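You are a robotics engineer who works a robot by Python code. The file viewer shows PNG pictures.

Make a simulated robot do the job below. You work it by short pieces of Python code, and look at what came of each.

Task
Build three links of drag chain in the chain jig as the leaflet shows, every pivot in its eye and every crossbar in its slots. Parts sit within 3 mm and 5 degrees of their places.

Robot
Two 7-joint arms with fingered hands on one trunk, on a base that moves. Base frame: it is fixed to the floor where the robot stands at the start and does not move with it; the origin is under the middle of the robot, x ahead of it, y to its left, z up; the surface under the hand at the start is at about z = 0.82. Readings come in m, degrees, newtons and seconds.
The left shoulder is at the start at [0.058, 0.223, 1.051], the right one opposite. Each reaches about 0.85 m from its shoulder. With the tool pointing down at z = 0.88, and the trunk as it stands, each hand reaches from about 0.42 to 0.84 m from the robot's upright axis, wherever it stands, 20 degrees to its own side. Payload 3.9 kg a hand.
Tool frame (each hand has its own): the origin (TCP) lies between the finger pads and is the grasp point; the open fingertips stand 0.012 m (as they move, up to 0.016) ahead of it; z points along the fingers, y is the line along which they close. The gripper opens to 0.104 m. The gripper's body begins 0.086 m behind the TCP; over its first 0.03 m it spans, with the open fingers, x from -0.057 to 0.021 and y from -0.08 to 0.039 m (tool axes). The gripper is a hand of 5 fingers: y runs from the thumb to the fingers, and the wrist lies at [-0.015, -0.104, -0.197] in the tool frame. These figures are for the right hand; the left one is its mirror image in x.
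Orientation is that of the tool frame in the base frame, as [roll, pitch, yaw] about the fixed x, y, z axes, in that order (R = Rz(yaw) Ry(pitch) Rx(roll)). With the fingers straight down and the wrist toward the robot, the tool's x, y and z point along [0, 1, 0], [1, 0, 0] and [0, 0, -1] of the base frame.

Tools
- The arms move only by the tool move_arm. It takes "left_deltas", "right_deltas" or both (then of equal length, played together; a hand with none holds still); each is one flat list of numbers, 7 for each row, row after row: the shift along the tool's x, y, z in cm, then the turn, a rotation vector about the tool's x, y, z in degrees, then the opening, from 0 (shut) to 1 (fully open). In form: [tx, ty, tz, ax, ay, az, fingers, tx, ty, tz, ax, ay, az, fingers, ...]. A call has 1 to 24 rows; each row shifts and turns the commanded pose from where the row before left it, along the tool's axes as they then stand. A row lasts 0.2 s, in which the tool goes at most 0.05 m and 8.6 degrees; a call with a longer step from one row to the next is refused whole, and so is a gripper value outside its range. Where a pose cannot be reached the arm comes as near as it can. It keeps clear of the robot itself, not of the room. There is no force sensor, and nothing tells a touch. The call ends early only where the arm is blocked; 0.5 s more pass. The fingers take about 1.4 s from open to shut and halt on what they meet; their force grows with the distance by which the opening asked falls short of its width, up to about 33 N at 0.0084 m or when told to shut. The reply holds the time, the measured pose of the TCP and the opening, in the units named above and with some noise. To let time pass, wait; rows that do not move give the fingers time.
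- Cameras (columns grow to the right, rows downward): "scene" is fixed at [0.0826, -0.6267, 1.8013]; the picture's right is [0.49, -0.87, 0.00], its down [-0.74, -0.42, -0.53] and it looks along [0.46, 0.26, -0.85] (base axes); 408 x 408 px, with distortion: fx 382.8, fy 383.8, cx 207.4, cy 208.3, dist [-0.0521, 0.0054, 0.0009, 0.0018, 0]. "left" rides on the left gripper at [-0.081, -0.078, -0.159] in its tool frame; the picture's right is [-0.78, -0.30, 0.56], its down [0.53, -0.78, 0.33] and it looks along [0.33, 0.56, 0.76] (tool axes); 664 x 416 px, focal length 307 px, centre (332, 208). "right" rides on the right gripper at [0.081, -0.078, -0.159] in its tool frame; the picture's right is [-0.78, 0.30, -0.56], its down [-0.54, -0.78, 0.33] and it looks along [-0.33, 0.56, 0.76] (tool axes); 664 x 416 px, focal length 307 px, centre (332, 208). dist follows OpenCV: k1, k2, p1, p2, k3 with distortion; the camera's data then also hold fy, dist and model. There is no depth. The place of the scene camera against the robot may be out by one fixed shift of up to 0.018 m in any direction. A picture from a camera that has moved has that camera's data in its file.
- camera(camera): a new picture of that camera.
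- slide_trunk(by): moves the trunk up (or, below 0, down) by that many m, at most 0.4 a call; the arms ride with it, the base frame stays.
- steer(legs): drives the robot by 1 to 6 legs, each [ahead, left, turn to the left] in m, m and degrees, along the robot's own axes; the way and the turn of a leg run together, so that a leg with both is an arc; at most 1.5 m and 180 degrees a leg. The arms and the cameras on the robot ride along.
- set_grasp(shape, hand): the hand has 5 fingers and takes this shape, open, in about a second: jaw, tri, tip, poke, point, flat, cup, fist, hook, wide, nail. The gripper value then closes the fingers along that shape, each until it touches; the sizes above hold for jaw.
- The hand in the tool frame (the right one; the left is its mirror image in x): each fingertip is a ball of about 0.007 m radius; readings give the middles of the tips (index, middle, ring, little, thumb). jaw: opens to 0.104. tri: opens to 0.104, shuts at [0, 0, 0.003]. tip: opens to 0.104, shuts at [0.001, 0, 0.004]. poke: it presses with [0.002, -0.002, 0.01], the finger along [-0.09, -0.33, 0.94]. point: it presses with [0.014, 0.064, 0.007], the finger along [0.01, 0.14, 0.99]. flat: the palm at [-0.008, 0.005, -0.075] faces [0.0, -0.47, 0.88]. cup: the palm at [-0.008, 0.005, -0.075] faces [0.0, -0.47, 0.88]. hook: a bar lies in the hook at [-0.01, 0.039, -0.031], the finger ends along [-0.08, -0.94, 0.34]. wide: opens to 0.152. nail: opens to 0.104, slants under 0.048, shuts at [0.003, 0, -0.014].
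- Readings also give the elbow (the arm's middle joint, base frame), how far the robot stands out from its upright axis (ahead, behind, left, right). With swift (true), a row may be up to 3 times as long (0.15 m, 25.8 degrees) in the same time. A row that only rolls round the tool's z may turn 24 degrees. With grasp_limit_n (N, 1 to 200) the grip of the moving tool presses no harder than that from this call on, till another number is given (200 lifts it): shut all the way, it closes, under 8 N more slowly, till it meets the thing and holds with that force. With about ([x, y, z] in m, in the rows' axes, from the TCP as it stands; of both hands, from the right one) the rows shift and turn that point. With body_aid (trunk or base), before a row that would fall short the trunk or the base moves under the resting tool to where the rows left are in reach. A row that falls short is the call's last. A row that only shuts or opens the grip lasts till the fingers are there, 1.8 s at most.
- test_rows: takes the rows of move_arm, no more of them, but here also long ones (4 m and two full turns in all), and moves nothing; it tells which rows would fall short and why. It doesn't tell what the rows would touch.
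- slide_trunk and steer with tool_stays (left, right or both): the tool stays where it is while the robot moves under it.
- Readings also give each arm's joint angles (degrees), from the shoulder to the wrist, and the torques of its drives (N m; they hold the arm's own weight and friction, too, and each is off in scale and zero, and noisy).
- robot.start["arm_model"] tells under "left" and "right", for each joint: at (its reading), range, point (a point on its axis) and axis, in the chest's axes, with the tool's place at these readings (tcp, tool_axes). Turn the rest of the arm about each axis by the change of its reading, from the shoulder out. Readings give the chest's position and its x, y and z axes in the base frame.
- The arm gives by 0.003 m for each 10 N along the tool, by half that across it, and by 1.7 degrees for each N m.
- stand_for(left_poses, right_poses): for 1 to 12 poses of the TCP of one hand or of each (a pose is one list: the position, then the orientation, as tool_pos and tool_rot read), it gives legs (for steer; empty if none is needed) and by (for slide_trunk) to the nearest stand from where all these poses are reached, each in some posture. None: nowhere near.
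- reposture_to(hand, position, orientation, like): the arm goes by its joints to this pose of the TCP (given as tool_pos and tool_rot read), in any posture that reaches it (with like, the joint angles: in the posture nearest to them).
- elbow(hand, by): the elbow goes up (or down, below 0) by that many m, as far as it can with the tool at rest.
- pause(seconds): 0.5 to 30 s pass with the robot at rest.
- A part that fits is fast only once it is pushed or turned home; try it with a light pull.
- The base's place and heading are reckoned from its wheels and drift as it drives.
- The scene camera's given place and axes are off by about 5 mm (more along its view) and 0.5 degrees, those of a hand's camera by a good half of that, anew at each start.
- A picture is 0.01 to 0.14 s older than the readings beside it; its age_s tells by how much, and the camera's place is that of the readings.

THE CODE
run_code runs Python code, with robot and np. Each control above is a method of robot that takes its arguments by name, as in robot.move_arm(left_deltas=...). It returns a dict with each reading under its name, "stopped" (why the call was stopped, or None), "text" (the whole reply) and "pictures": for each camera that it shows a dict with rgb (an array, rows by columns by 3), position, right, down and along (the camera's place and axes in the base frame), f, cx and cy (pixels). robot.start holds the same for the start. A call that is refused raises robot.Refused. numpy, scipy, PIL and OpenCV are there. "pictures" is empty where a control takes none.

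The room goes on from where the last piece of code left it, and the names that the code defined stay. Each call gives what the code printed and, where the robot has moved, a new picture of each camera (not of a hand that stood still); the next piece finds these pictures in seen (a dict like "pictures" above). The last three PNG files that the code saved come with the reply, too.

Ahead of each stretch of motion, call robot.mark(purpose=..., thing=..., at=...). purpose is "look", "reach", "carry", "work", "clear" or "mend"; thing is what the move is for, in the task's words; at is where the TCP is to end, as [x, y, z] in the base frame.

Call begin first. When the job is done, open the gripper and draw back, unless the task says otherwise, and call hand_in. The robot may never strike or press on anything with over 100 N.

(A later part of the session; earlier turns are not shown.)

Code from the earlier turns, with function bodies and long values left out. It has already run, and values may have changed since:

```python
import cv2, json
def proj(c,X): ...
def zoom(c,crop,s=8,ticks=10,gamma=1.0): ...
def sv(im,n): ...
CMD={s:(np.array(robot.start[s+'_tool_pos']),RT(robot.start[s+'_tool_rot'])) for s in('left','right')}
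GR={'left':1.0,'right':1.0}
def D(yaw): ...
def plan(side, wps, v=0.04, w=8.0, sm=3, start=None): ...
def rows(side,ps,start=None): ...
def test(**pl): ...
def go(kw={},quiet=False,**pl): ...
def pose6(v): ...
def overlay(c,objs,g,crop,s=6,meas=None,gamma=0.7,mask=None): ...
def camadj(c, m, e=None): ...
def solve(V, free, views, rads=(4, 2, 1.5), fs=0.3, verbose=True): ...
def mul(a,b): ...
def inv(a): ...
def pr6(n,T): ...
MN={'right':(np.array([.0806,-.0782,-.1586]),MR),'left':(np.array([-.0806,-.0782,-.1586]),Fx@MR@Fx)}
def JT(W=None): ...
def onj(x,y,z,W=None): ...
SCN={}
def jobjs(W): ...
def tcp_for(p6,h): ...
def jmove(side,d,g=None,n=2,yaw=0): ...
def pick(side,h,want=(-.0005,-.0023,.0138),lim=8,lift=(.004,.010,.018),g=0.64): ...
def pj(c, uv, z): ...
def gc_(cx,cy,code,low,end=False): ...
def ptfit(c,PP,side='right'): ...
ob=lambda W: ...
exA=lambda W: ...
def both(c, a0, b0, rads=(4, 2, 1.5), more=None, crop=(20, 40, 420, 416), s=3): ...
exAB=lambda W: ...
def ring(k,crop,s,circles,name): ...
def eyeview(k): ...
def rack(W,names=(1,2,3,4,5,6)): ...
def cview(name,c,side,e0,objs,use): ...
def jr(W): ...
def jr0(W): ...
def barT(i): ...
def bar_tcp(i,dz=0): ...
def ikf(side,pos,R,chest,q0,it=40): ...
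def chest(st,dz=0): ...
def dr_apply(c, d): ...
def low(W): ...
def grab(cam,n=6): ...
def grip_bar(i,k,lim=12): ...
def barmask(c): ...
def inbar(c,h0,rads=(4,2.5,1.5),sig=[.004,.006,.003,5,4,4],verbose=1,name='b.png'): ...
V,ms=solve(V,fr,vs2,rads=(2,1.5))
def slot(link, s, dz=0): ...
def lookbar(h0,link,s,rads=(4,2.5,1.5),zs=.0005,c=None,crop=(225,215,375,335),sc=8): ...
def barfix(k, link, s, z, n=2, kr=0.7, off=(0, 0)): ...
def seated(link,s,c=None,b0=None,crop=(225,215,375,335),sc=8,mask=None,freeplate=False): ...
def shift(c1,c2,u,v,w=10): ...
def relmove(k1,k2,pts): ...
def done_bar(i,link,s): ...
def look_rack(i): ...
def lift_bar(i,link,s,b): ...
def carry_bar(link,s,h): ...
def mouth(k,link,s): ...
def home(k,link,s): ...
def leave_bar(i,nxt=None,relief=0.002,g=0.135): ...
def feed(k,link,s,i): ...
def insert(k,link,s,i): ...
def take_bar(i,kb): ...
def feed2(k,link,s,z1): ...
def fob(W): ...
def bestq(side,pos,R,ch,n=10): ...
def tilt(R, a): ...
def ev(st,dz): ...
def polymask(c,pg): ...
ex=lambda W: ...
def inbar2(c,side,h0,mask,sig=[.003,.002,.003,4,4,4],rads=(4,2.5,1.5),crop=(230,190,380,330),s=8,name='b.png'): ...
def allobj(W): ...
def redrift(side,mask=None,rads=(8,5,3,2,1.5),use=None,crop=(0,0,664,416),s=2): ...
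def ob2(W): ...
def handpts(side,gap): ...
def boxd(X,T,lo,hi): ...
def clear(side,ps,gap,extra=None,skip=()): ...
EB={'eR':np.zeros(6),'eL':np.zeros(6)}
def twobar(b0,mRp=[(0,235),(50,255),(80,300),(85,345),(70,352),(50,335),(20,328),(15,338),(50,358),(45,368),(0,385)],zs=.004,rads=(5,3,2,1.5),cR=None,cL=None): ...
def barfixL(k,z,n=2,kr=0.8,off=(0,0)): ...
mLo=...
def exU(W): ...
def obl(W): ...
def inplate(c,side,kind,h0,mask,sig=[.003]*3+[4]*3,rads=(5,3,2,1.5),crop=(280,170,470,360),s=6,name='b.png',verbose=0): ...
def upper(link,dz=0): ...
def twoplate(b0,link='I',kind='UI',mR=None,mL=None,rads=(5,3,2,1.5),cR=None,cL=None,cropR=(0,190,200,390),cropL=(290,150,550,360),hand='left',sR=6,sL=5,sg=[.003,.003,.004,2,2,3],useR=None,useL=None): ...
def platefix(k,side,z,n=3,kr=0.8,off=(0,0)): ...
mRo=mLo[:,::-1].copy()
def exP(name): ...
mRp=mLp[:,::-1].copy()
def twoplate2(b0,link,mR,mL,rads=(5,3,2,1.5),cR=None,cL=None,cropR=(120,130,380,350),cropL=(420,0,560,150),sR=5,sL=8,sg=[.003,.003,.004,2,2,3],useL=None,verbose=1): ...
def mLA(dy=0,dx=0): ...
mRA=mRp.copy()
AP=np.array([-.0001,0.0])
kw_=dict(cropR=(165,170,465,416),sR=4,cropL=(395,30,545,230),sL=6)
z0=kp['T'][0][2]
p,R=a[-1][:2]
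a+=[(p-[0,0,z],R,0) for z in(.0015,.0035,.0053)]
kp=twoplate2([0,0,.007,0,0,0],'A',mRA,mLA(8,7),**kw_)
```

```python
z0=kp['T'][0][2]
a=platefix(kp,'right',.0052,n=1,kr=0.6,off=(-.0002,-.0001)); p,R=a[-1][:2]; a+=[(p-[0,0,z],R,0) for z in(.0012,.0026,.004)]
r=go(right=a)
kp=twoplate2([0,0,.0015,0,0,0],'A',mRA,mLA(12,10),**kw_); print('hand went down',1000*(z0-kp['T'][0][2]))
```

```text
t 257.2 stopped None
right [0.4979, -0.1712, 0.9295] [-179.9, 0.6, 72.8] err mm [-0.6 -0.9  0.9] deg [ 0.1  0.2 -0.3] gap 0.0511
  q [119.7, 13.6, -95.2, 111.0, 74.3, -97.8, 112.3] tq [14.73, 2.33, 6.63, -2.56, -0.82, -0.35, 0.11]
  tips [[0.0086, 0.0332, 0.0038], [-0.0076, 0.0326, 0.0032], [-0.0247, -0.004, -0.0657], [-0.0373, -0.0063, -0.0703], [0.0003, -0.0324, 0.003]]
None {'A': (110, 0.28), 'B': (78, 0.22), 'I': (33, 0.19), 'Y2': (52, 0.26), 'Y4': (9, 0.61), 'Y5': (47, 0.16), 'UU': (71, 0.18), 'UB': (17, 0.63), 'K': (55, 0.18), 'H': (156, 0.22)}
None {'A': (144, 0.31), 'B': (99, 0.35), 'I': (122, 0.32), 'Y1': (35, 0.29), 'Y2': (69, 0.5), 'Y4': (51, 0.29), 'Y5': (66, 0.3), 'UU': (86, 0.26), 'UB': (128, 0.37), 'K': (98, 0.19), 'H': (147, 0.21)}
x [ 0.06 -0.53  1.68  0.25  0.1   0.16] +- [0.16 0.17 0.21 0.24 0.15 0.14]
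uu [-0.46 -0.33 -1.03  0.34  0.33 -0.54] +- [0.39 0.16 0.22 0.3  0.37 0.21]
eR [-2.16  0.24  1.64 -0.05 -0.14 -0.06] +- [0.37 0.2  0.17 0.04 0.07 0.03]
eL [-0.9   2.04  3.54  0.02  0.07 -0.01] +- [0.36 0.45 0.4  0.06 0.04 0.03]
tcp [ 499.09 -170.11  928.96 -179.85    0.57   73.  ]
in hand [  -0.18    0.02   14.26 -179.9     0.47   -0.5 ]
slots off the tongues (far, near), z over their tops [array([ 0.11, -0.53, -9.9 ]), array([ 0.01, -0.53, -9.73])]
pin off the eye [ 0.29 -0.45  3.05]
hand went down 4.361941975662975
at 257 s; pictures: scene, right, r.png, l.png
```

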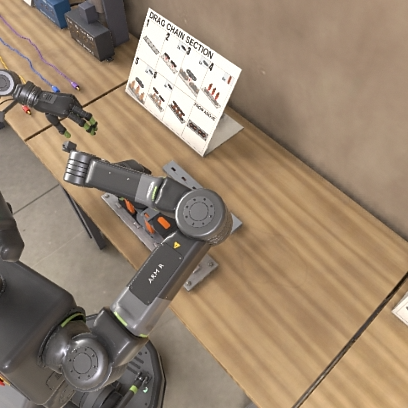

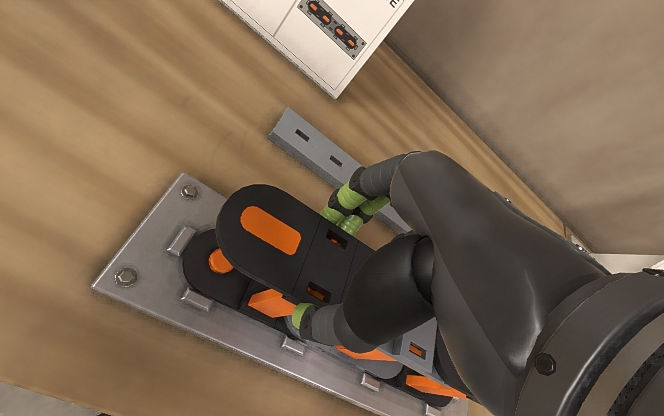

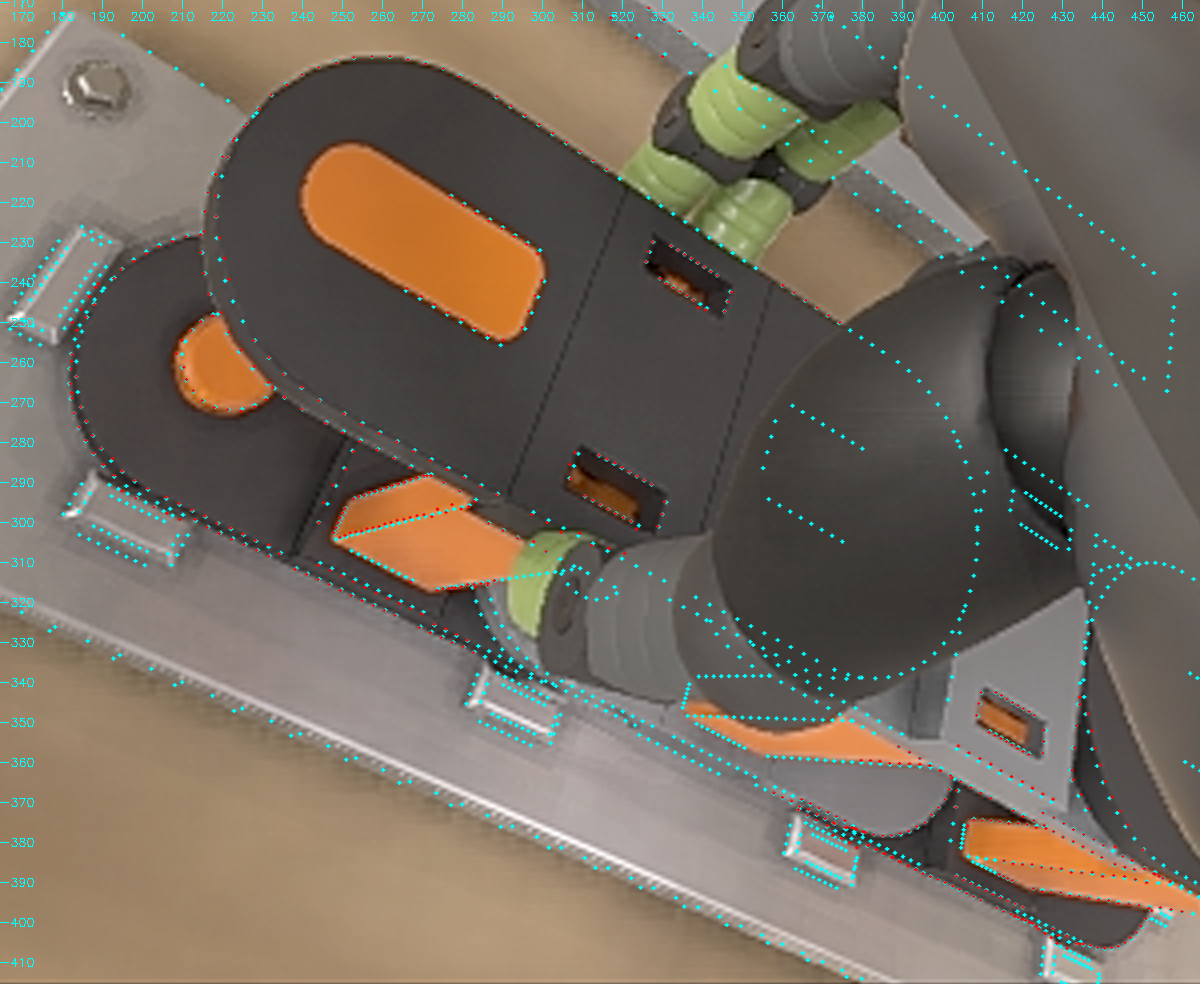

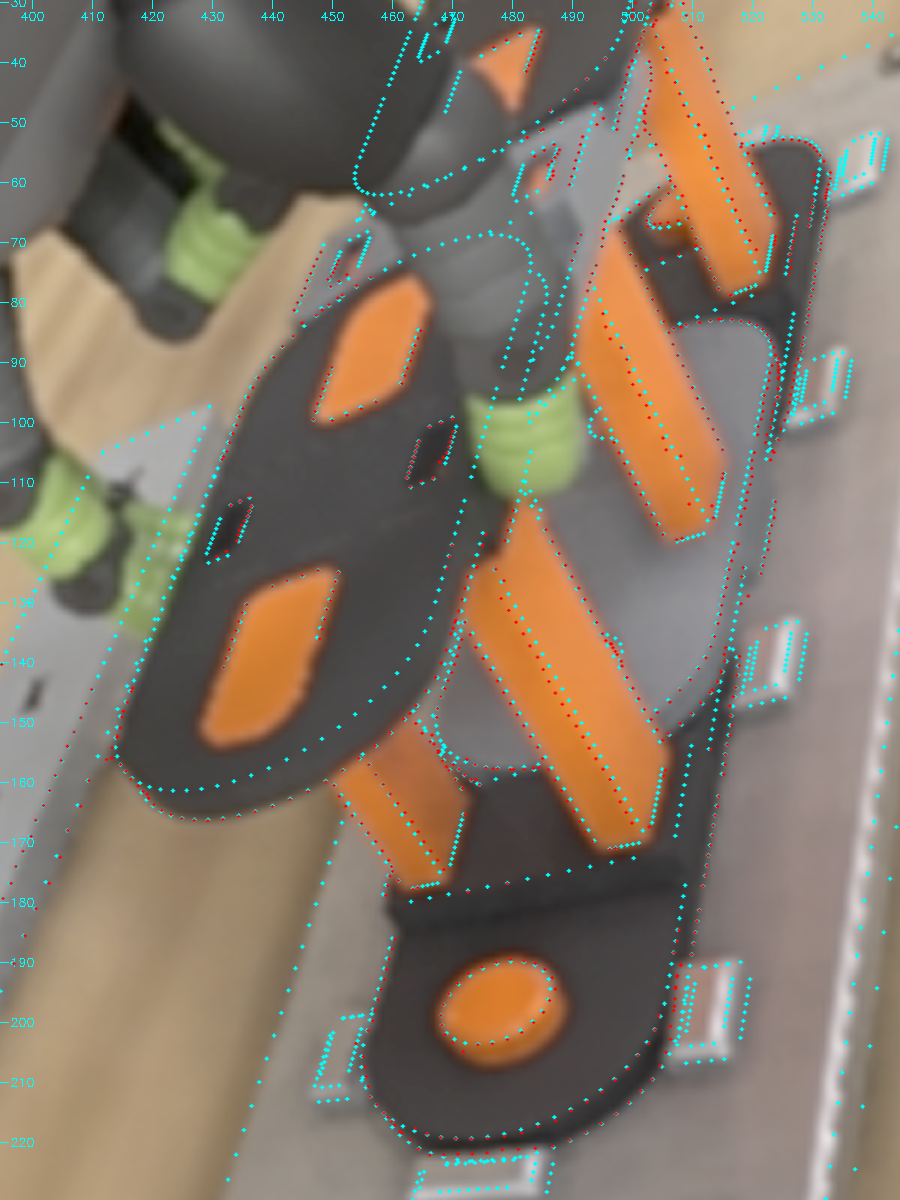

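```python
z0=kp['T'][0][2]
robot.mark(purpose='work',thing='upper outer plate (second): press home',at=(kp['T'][0]-[0,0,.003]).tolist())
r=go(right=jmove('right',[0,0.0002,-.0053],n=4))
kp=twoplate2([0,0,-.0008,0,0,0],'A',mRA,mLA(15,12),**kw_); print('hand went down',1000*(z0-kp['T'][0][2]))
```

```text
t 258.4 stopped None
right [0.4988, -0.1709, 0.9266] [180.0, 0.5, 72.8] err mm [-0.1 -0.9  2.9] deg [ 0.  -0.2 -0.2] gap 0.0514
  q [119.3, 13.6, -95.5, 111.4, 73.7, -97.6, 112.7] tq [13.56, 1.1, 5.81, -2.39, -0.27, -0.32, -0.03]
  tips [[0.0086, 0.0332, 0.0038], [-0.0088, 0.0332, 0.0032], [-0.0247, -0.004, -0.0657], [-0.0373, -0.0063, -0.0703], [0.0009, -0.0345, 0.0028]]
None {'A': (111, 0.27), 'B': (82, 0.23), 'I': (33, 0.15), 'Y2': (49, 0.21), 'Y4': (10, 0.41), 'Y5': (45, 0.14), 'UU': (67, 0.22), 'UB': (6, 0.65), 'K': (55, 0.17), 'H': (152, 0.25)}
None {'A': (145, 0.29), 'B': (99, 0.33), 'I': (111, 0.29), 'Y1': (32, 0.2), 'Y2': (66, 0.54), 'Y4': (55, 0.31), 'Y5': (65, 0.35), 'UU': (76, 0.27), 'UB': (128, 0.36), 'K': (90, 0.2), 'H': (139, 0.2)}
x [-0.14 -0.12 -1.43 -0.03 -0.7  -0.63] +- [0.16 0.18 0.22 0.24 0.18 0.16]
uu [-0.3  -0.24 -1.06  0.38  0.45  0.18] +- [0.42 0.17 0.22 0.31 0.39 0.23]
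eR [-2.28 -0.05  1.39  0.06 -0.08 -0.01] +- [0.37 0.21 0.17 0.04 0.07 0.03]
eL [-1.24  2.04  3.41  0.01  0.09 -0.  ] +- [0.37 0.46 0.41 0.06 0.04 0.03]
tcp [ 498.55 -170.28  925.15 -179.94    0.46   72.99]
in hand [ -0.09   0.05  13.56 179.91   1.16   0.28]
slots off the tongues (far, near), z over their tops [array([ -0.35,  -0.12, -12.91]), array([  0.07,  -0.12, -12.93])]
pin off the eye [-0.07 -0.1  -0.57]
hand went down 3.8132159443760028
at 258 s; pictures: scene, right, r.png, l.png
```

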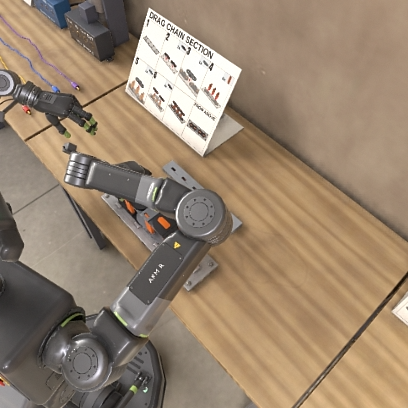

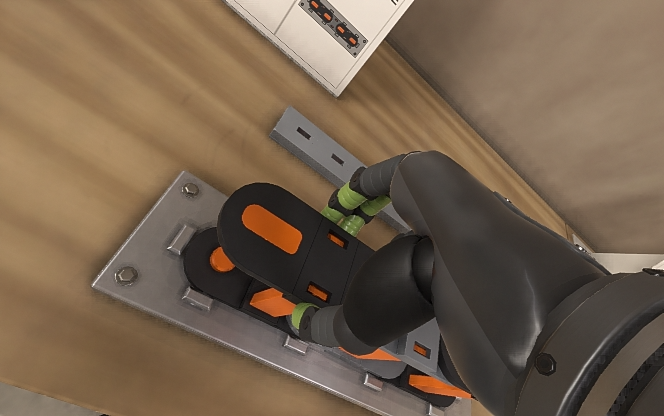

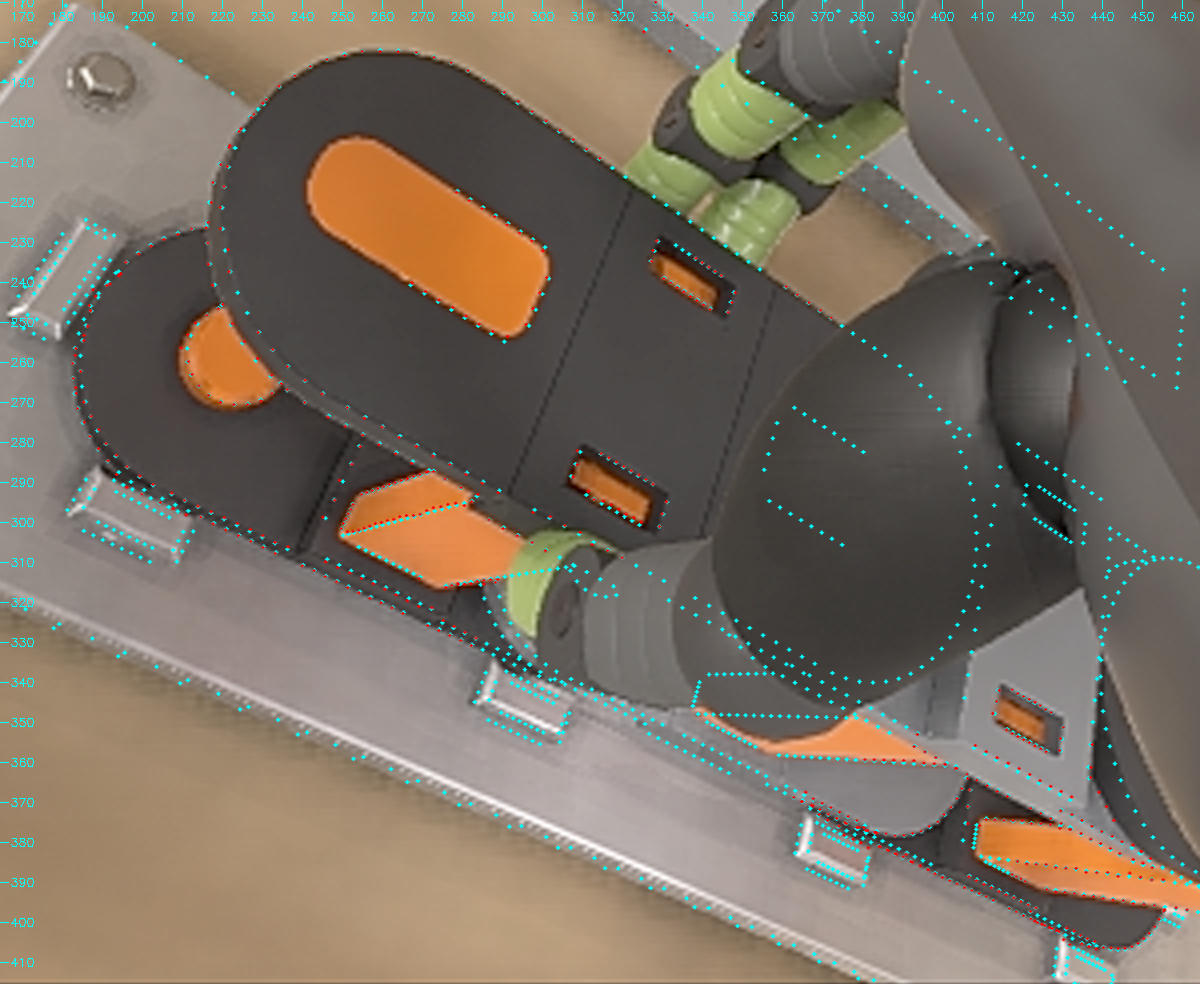

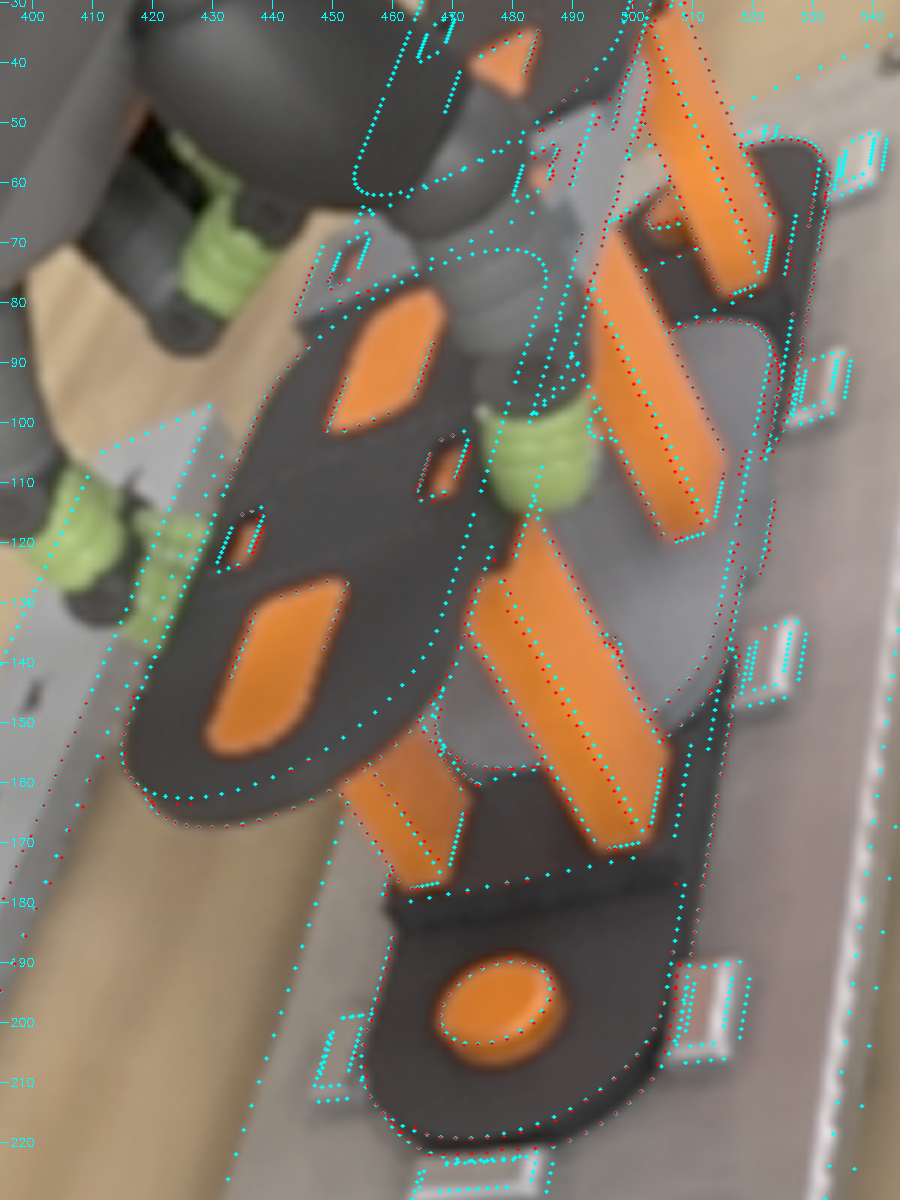

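```python
SCN['UA']=('UO',upper('A',-.001)); p,R=CMD['right']; g=0.68
p1=p+[0,0,.0015]
a=[(p1,R,0),(p1,R,g)]+[(p1+[0,0,z],R,g) for z in(.006,.018)]
PE=np.array([.56,-.48,1.0]); RE=tilt(D(100),35)
t,Rr=mul((PE,RE),MN['right']); c_=dict(seen['right']); c_['position']=t; c_['right'],c_['down'],c_['along']=Rr.T
print(np.round(t,3),np.round(proj(c_,np.array([onj(.16,0,.098),onj(.09,0.03,.098),onj(-.09,0.03,.098),onj(-.16,0,.098),onj(-.16,0,.01),onj(.16,0,.01)]))).tolist())
g0=GR['right']; GR['right']=g
pr=plan('right',[(p1+[.004,-.006,.052],R,g,.025),(PE,RE,0.9)],v=0.042,w=8,sm=2,start=(a[-1][0],R)); GR['right']=g0
print(clear('right',pr,.08)); t=test(right=a+pr)
```

```text
[ 0.487 -0.518  1.176] [[-4.0, 175.0], [-21.0, 232.0], [44.0, 389.0], [131.0, 439.0], [184.0, 436.0], [56.0, 220.0]]
[(27, 'Y2'), (40, 'Y2'), (54, 'Y4'), (51, 'Y3'), (56, 'Y3'), (57, 'Y6'), (67, 'Y6'), (92, 'Y6'), (127, 'Y6'), (146, 'Y6')]
14 rows: every row is in reach
right fingertips at the last pose, as now bent (base frame): [[0.588, -0.467, 1.002], [0.591, -0.482, 0.993], [0.563, -0.54, 1.041], [0.563, -0.552, 1.037], [0.523, -0.485, 0.999]]
at 258 s; pictures: scene
```

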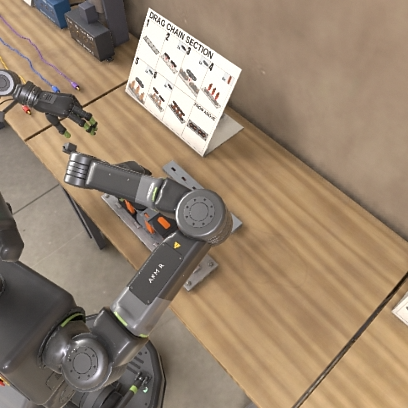

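```python
pts=np.array([onj(.16,0,.098),onj(.09,0.03,.098),onj(-.09,0.03,.098),onj(-.16,0,.098),onj(-.16,0,.01),onj(.16,0,.01)])
for PE,yw,tl in(([.45,-.48,1.02],73,20),([.45,-.50,1.0],90,30),([.44,-.52,1.0],100,35),([.47,-.50,1.02],110,20),([.46,-.52,1.02],120,20),([.42,-.50,1.02],85,25)):
    RE=tilt(D(yw),tl); t,Rr=mul((np.array(PE),RE),MN['right']); c_=dict(seen['right']); c_['position']=t; c_['right'],c_['down'],c_['along']=Rr.T
    pr=plan('right',[(p1+[.002,-.006,.052],R,g,.025),(np.array(PE),RE,0.9)],v=0.042,w=8,sm=2,start=(a[-1][0],R))
    print(PE,yw,tl,np.round(t,3),np.round(proj(c_,pts)).astype(int).tolist(),robot.test_rows(right_deltas=rows('right',a+pr))['text'][:60].replace('\n',' '))
```

```text
[0.45, -0.48, 1.02] 73 20 [ 0.382 -0.437  1.197] [[-203, 164], [-157, 236], [95, 334], [209, 329], [215, 343], [-95, 220]] every row is in reach right fingertips at the last pose, as 
[0.45, -0.5, 1.0] 90 30 [ 0.372 -0.509  1.178] [[-13, 119], [-9, 167], [110, 274], [201, 295], [223, 322], [44, 172]] every row is in reach right fingertips at the last pose, as 
[0.44, -0.52, 1.0] 100 35 [ 0.367 -0.558  1.176] [[72, 103], [67, 140], [138, 234], [207, 262], [232, 296], [111, 152]] every row is in reach right fingertips at the last pose, as 
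[0.47, -0.5, 1.02] 110 20 [ 0.389 -0.507  1.197] [[69, 35], [54, 80], [114, 218], [183, 270], [195, 297], [98, 96]] every row is in reach right fingertips at the last pose, as 
[0.46, -0.52, 1.02] 120 20 [ 0.382 -0.54   1.197] [[134, 15], [114, 50], [141, 173], [192, 228], [202, 262], [150, 73]] every row is in reach right fingertips at the last pose, as 
[0.42, -0.5, 1.02] 85 25 [ 0.343 -0.487  1.198] [[-42, 106], [-27, 156], [119, 257], [210, 273], [222, 301], [17, 162]] every row is in reach right fingertips at the last pose, as
at 258 s; pictures: scene
```

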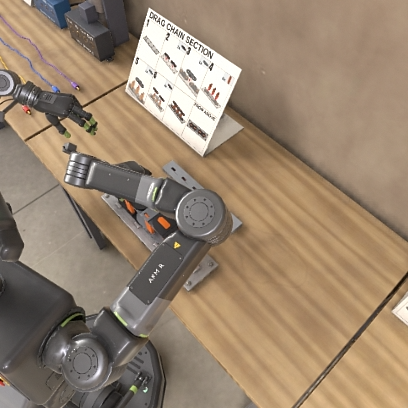

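```python
PE=np.array([.46,-.53,1.01]); RE=tilt(D(105),30)
g0=GR['right']; GR['right']=g
pr=plan('right',[(p1+[.001,-.006,.055],R,g,.025),(PE,RE,0.95)],v=0.042,w=8,sm=2,start=(a[-1][0],R)); GR['right']=g0
print(clear('right',pr,.08)); t=test(right=a+pr)
if 'every row' in t['text']:
    robot.mark(purpose='clear',thing='upper outer plate (second)',at=PE.tolist()); r=go(right=a+pr)
```

```text
[(27, 'Y2'), (43, 'Y2'), (56, 'Y1'), (52, 'Y4'), (58, 'Y4'), (59, 'Y5'), (63, 'Y5'), (80, 'Y5'), (102, 'Y6'), (125, 'Y6'), (153, 'Y6'), (168, 'Y6')]
16 rows: every row is in reach
right fingertips at the last pose, as now bent (base frame): [[0.486, -0.514, 1.012], [0.49, -0.529, 1.004], [0.467, -0.585, 1.056], [0.468, -0.597, 1.053], [0.423, -0.537, 1.009]]
t 262.9 stopped None
right [0.456, -0.5333, 1.0097] [179.7, -29.8, 104.7] err mm [-4.  -3.3 -0.3] deg [-0.1 -0.3 -0.4] gap 0.0968
  q [108.8, 91.3, -75.2, 106.5, 120.2, -72.4, 13.2] tq [6.1, -1.13, 6.98, -1.63, 0.5, 0.85, 0.0]
  tips [[0.0088, 0.0556, 0.0029], [-0.0081, 0.0558, 0.0046], [-0.0254, -0.0064, -0.0556], [-0.0364, -0.0083, -0.0625], [0.0, -0.0572, 0.0027]]
at 263 s; pictures: scene, right
```

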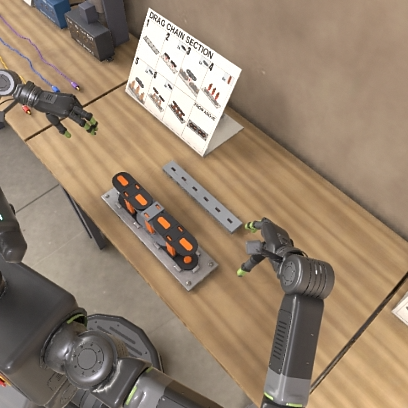

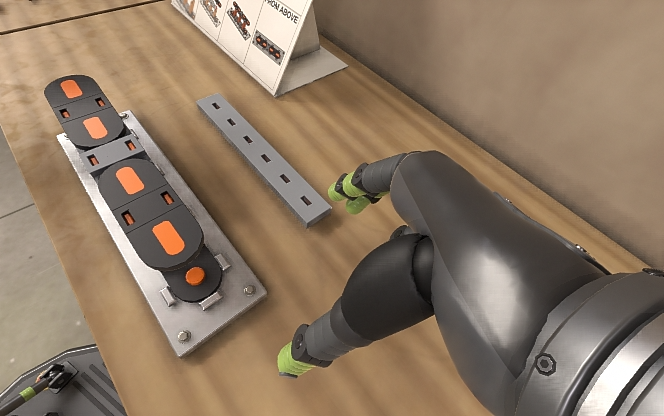

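```python
cR=grab('right',12); cL=grab('left',12); S=grab('scene',12)
W=dict(V); fr={'eR':(np.zeros(6),[.003]*3+[.2]*3),'eL':(EB['eL'],[.003]*3+[.2]*3),'es':(0,[.001]*3+[.02]*3)}
W['eR']=np.zeros(6); W['eL']=EB['eL'].copy(); W['es']=np.zeros(6)
for n in('UU','UA','UB'): W['d'+n]=np.zeros(6); fr['d'+n]=(0,[.003]*3+[3]*3)
for n in('A','B','I'): W['d'+n]=np.zeros(6); fr['d'+n]=(0,[.001,.001,.001,1,1,1])
NOM={'A':[.09,0,0],'B':[-.09,0,0],'I':[0,0,0],'UU':[0,0,.0839],'UA':[.09,0,.0839],'UB':[-.09,0,.0839]}
def obf(W):
    o=allobj(W)
    for n in NOM: o[n]=(o[n][0],mul(o[n][1],pose6(W['d'+n])))
    return o
mRf=mRo.copy(); cv2.fillPoly(mRf,[np.array([(270,335),(340,290),(380,350),(300,390),(270,380)],np.int32)],1)
vs=[dict(cam=lambda W:camadj(cR,W['mright'],W['eR']),objs=obf,mask=mRf),dict(cam=lambda W:camadj(cL,W['mleft'],W['eL']),objs=obf,mask=mLo),dict(cam=lambda W:camadj(S,W['mscene'],W['es']),objs=obf,mask=np.zeros((408,408),np.uint8))]
W,ms=solve(W,fr,vs,(5,3,2,1.5),verbose=0); o=obf(W)
for n in NOM: pr6(n+' off its place',mul(inv(mul(JT(),(np.array(NOM[n]),np.eye(3)))),o[n][1]))
sv(overlay(vs[0]['cam'](W),o,W,(30,60,280,365),4,ms[0]),'r.png'); sv(zoom(cR,(30,60,280,365),4,gamma=.7)[0],'r0.png'); sv(zoom(cL,(400,0,570,265),5,gamma=.7)[0],'l0.png')
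```

```text
A off its place [-0.04  0.05  0.37 -0.49  0.94  0.54]
B off its place [-0.53  0.04 -1.22 -1.95 -0.01  1.22]
I off its place [ 0.4  -0.03 -0.18 -1.46  0.09 -1.87]
UU off its place [-0.17 -0.47 -0.23  0.03 -0.06  0.31]
UA off its place [-0.2  -0.28 -0.37  0.08 -0.07 -0.41]
UB off its place [-0.75 -0.75 -0.11  0.36 -0.03  0.86]
at 263 s; pictures: r.png, r0.png, l0.png
```

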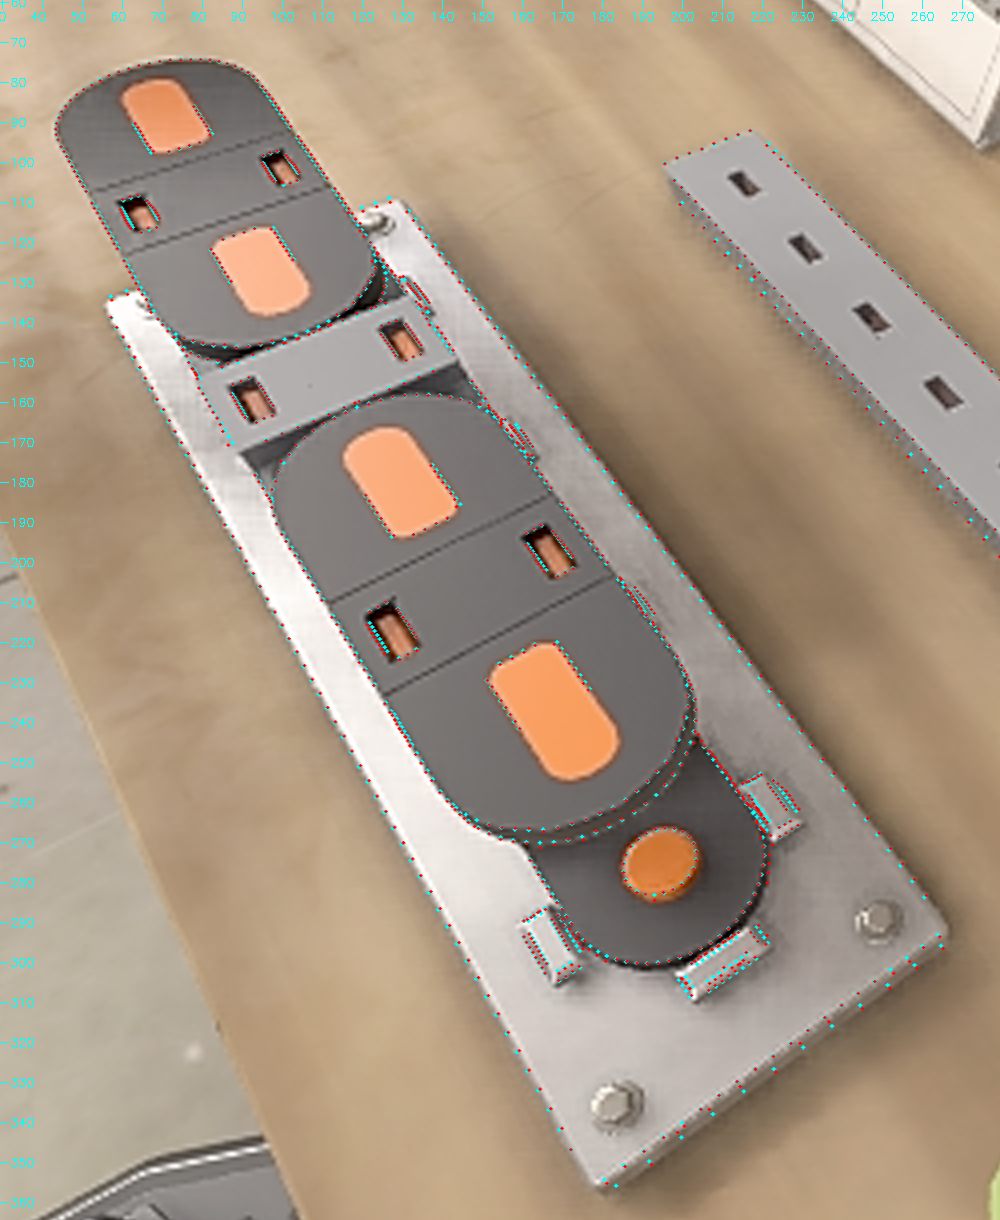

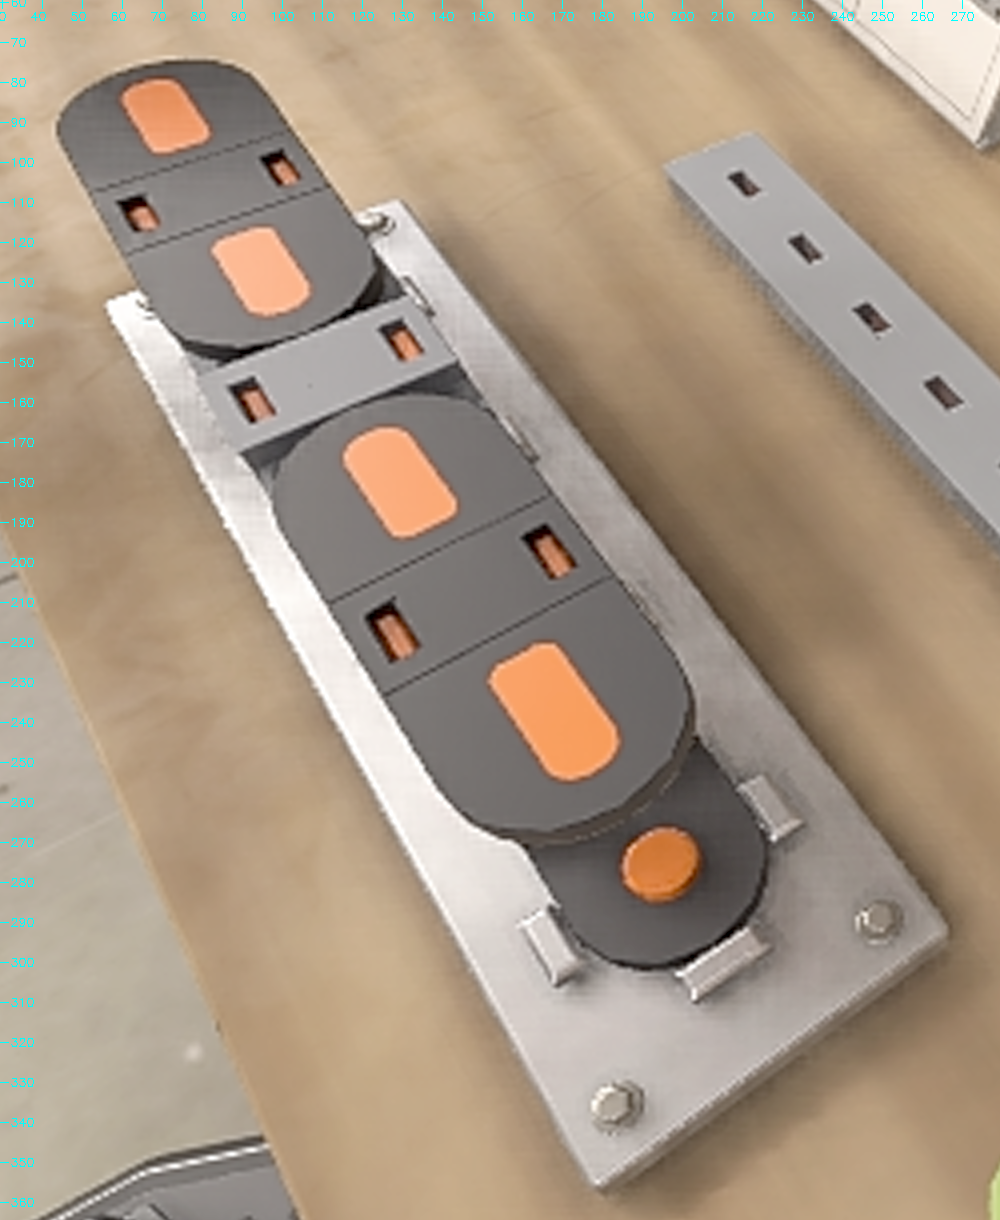

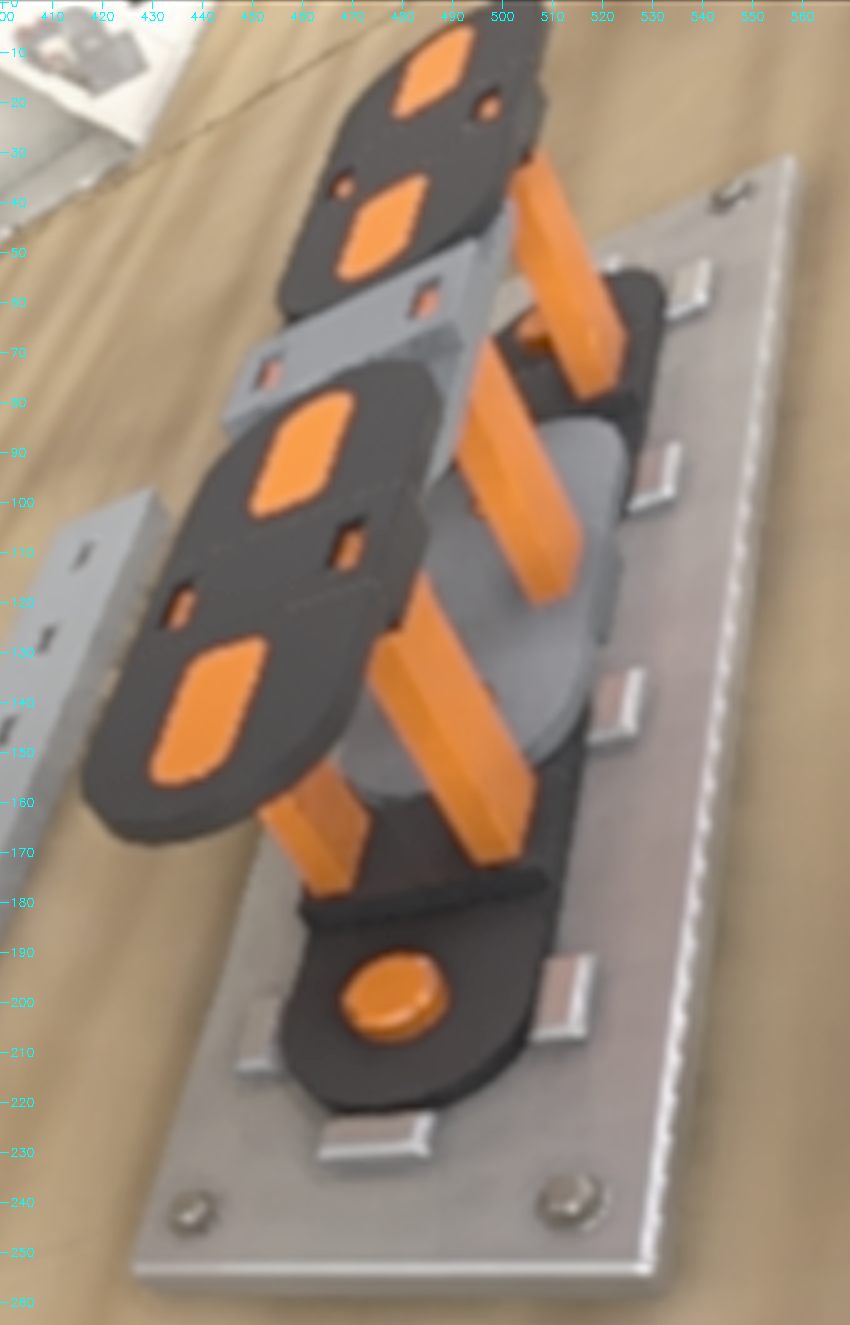

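Request:
hand_in()

```text
Handed in.
```

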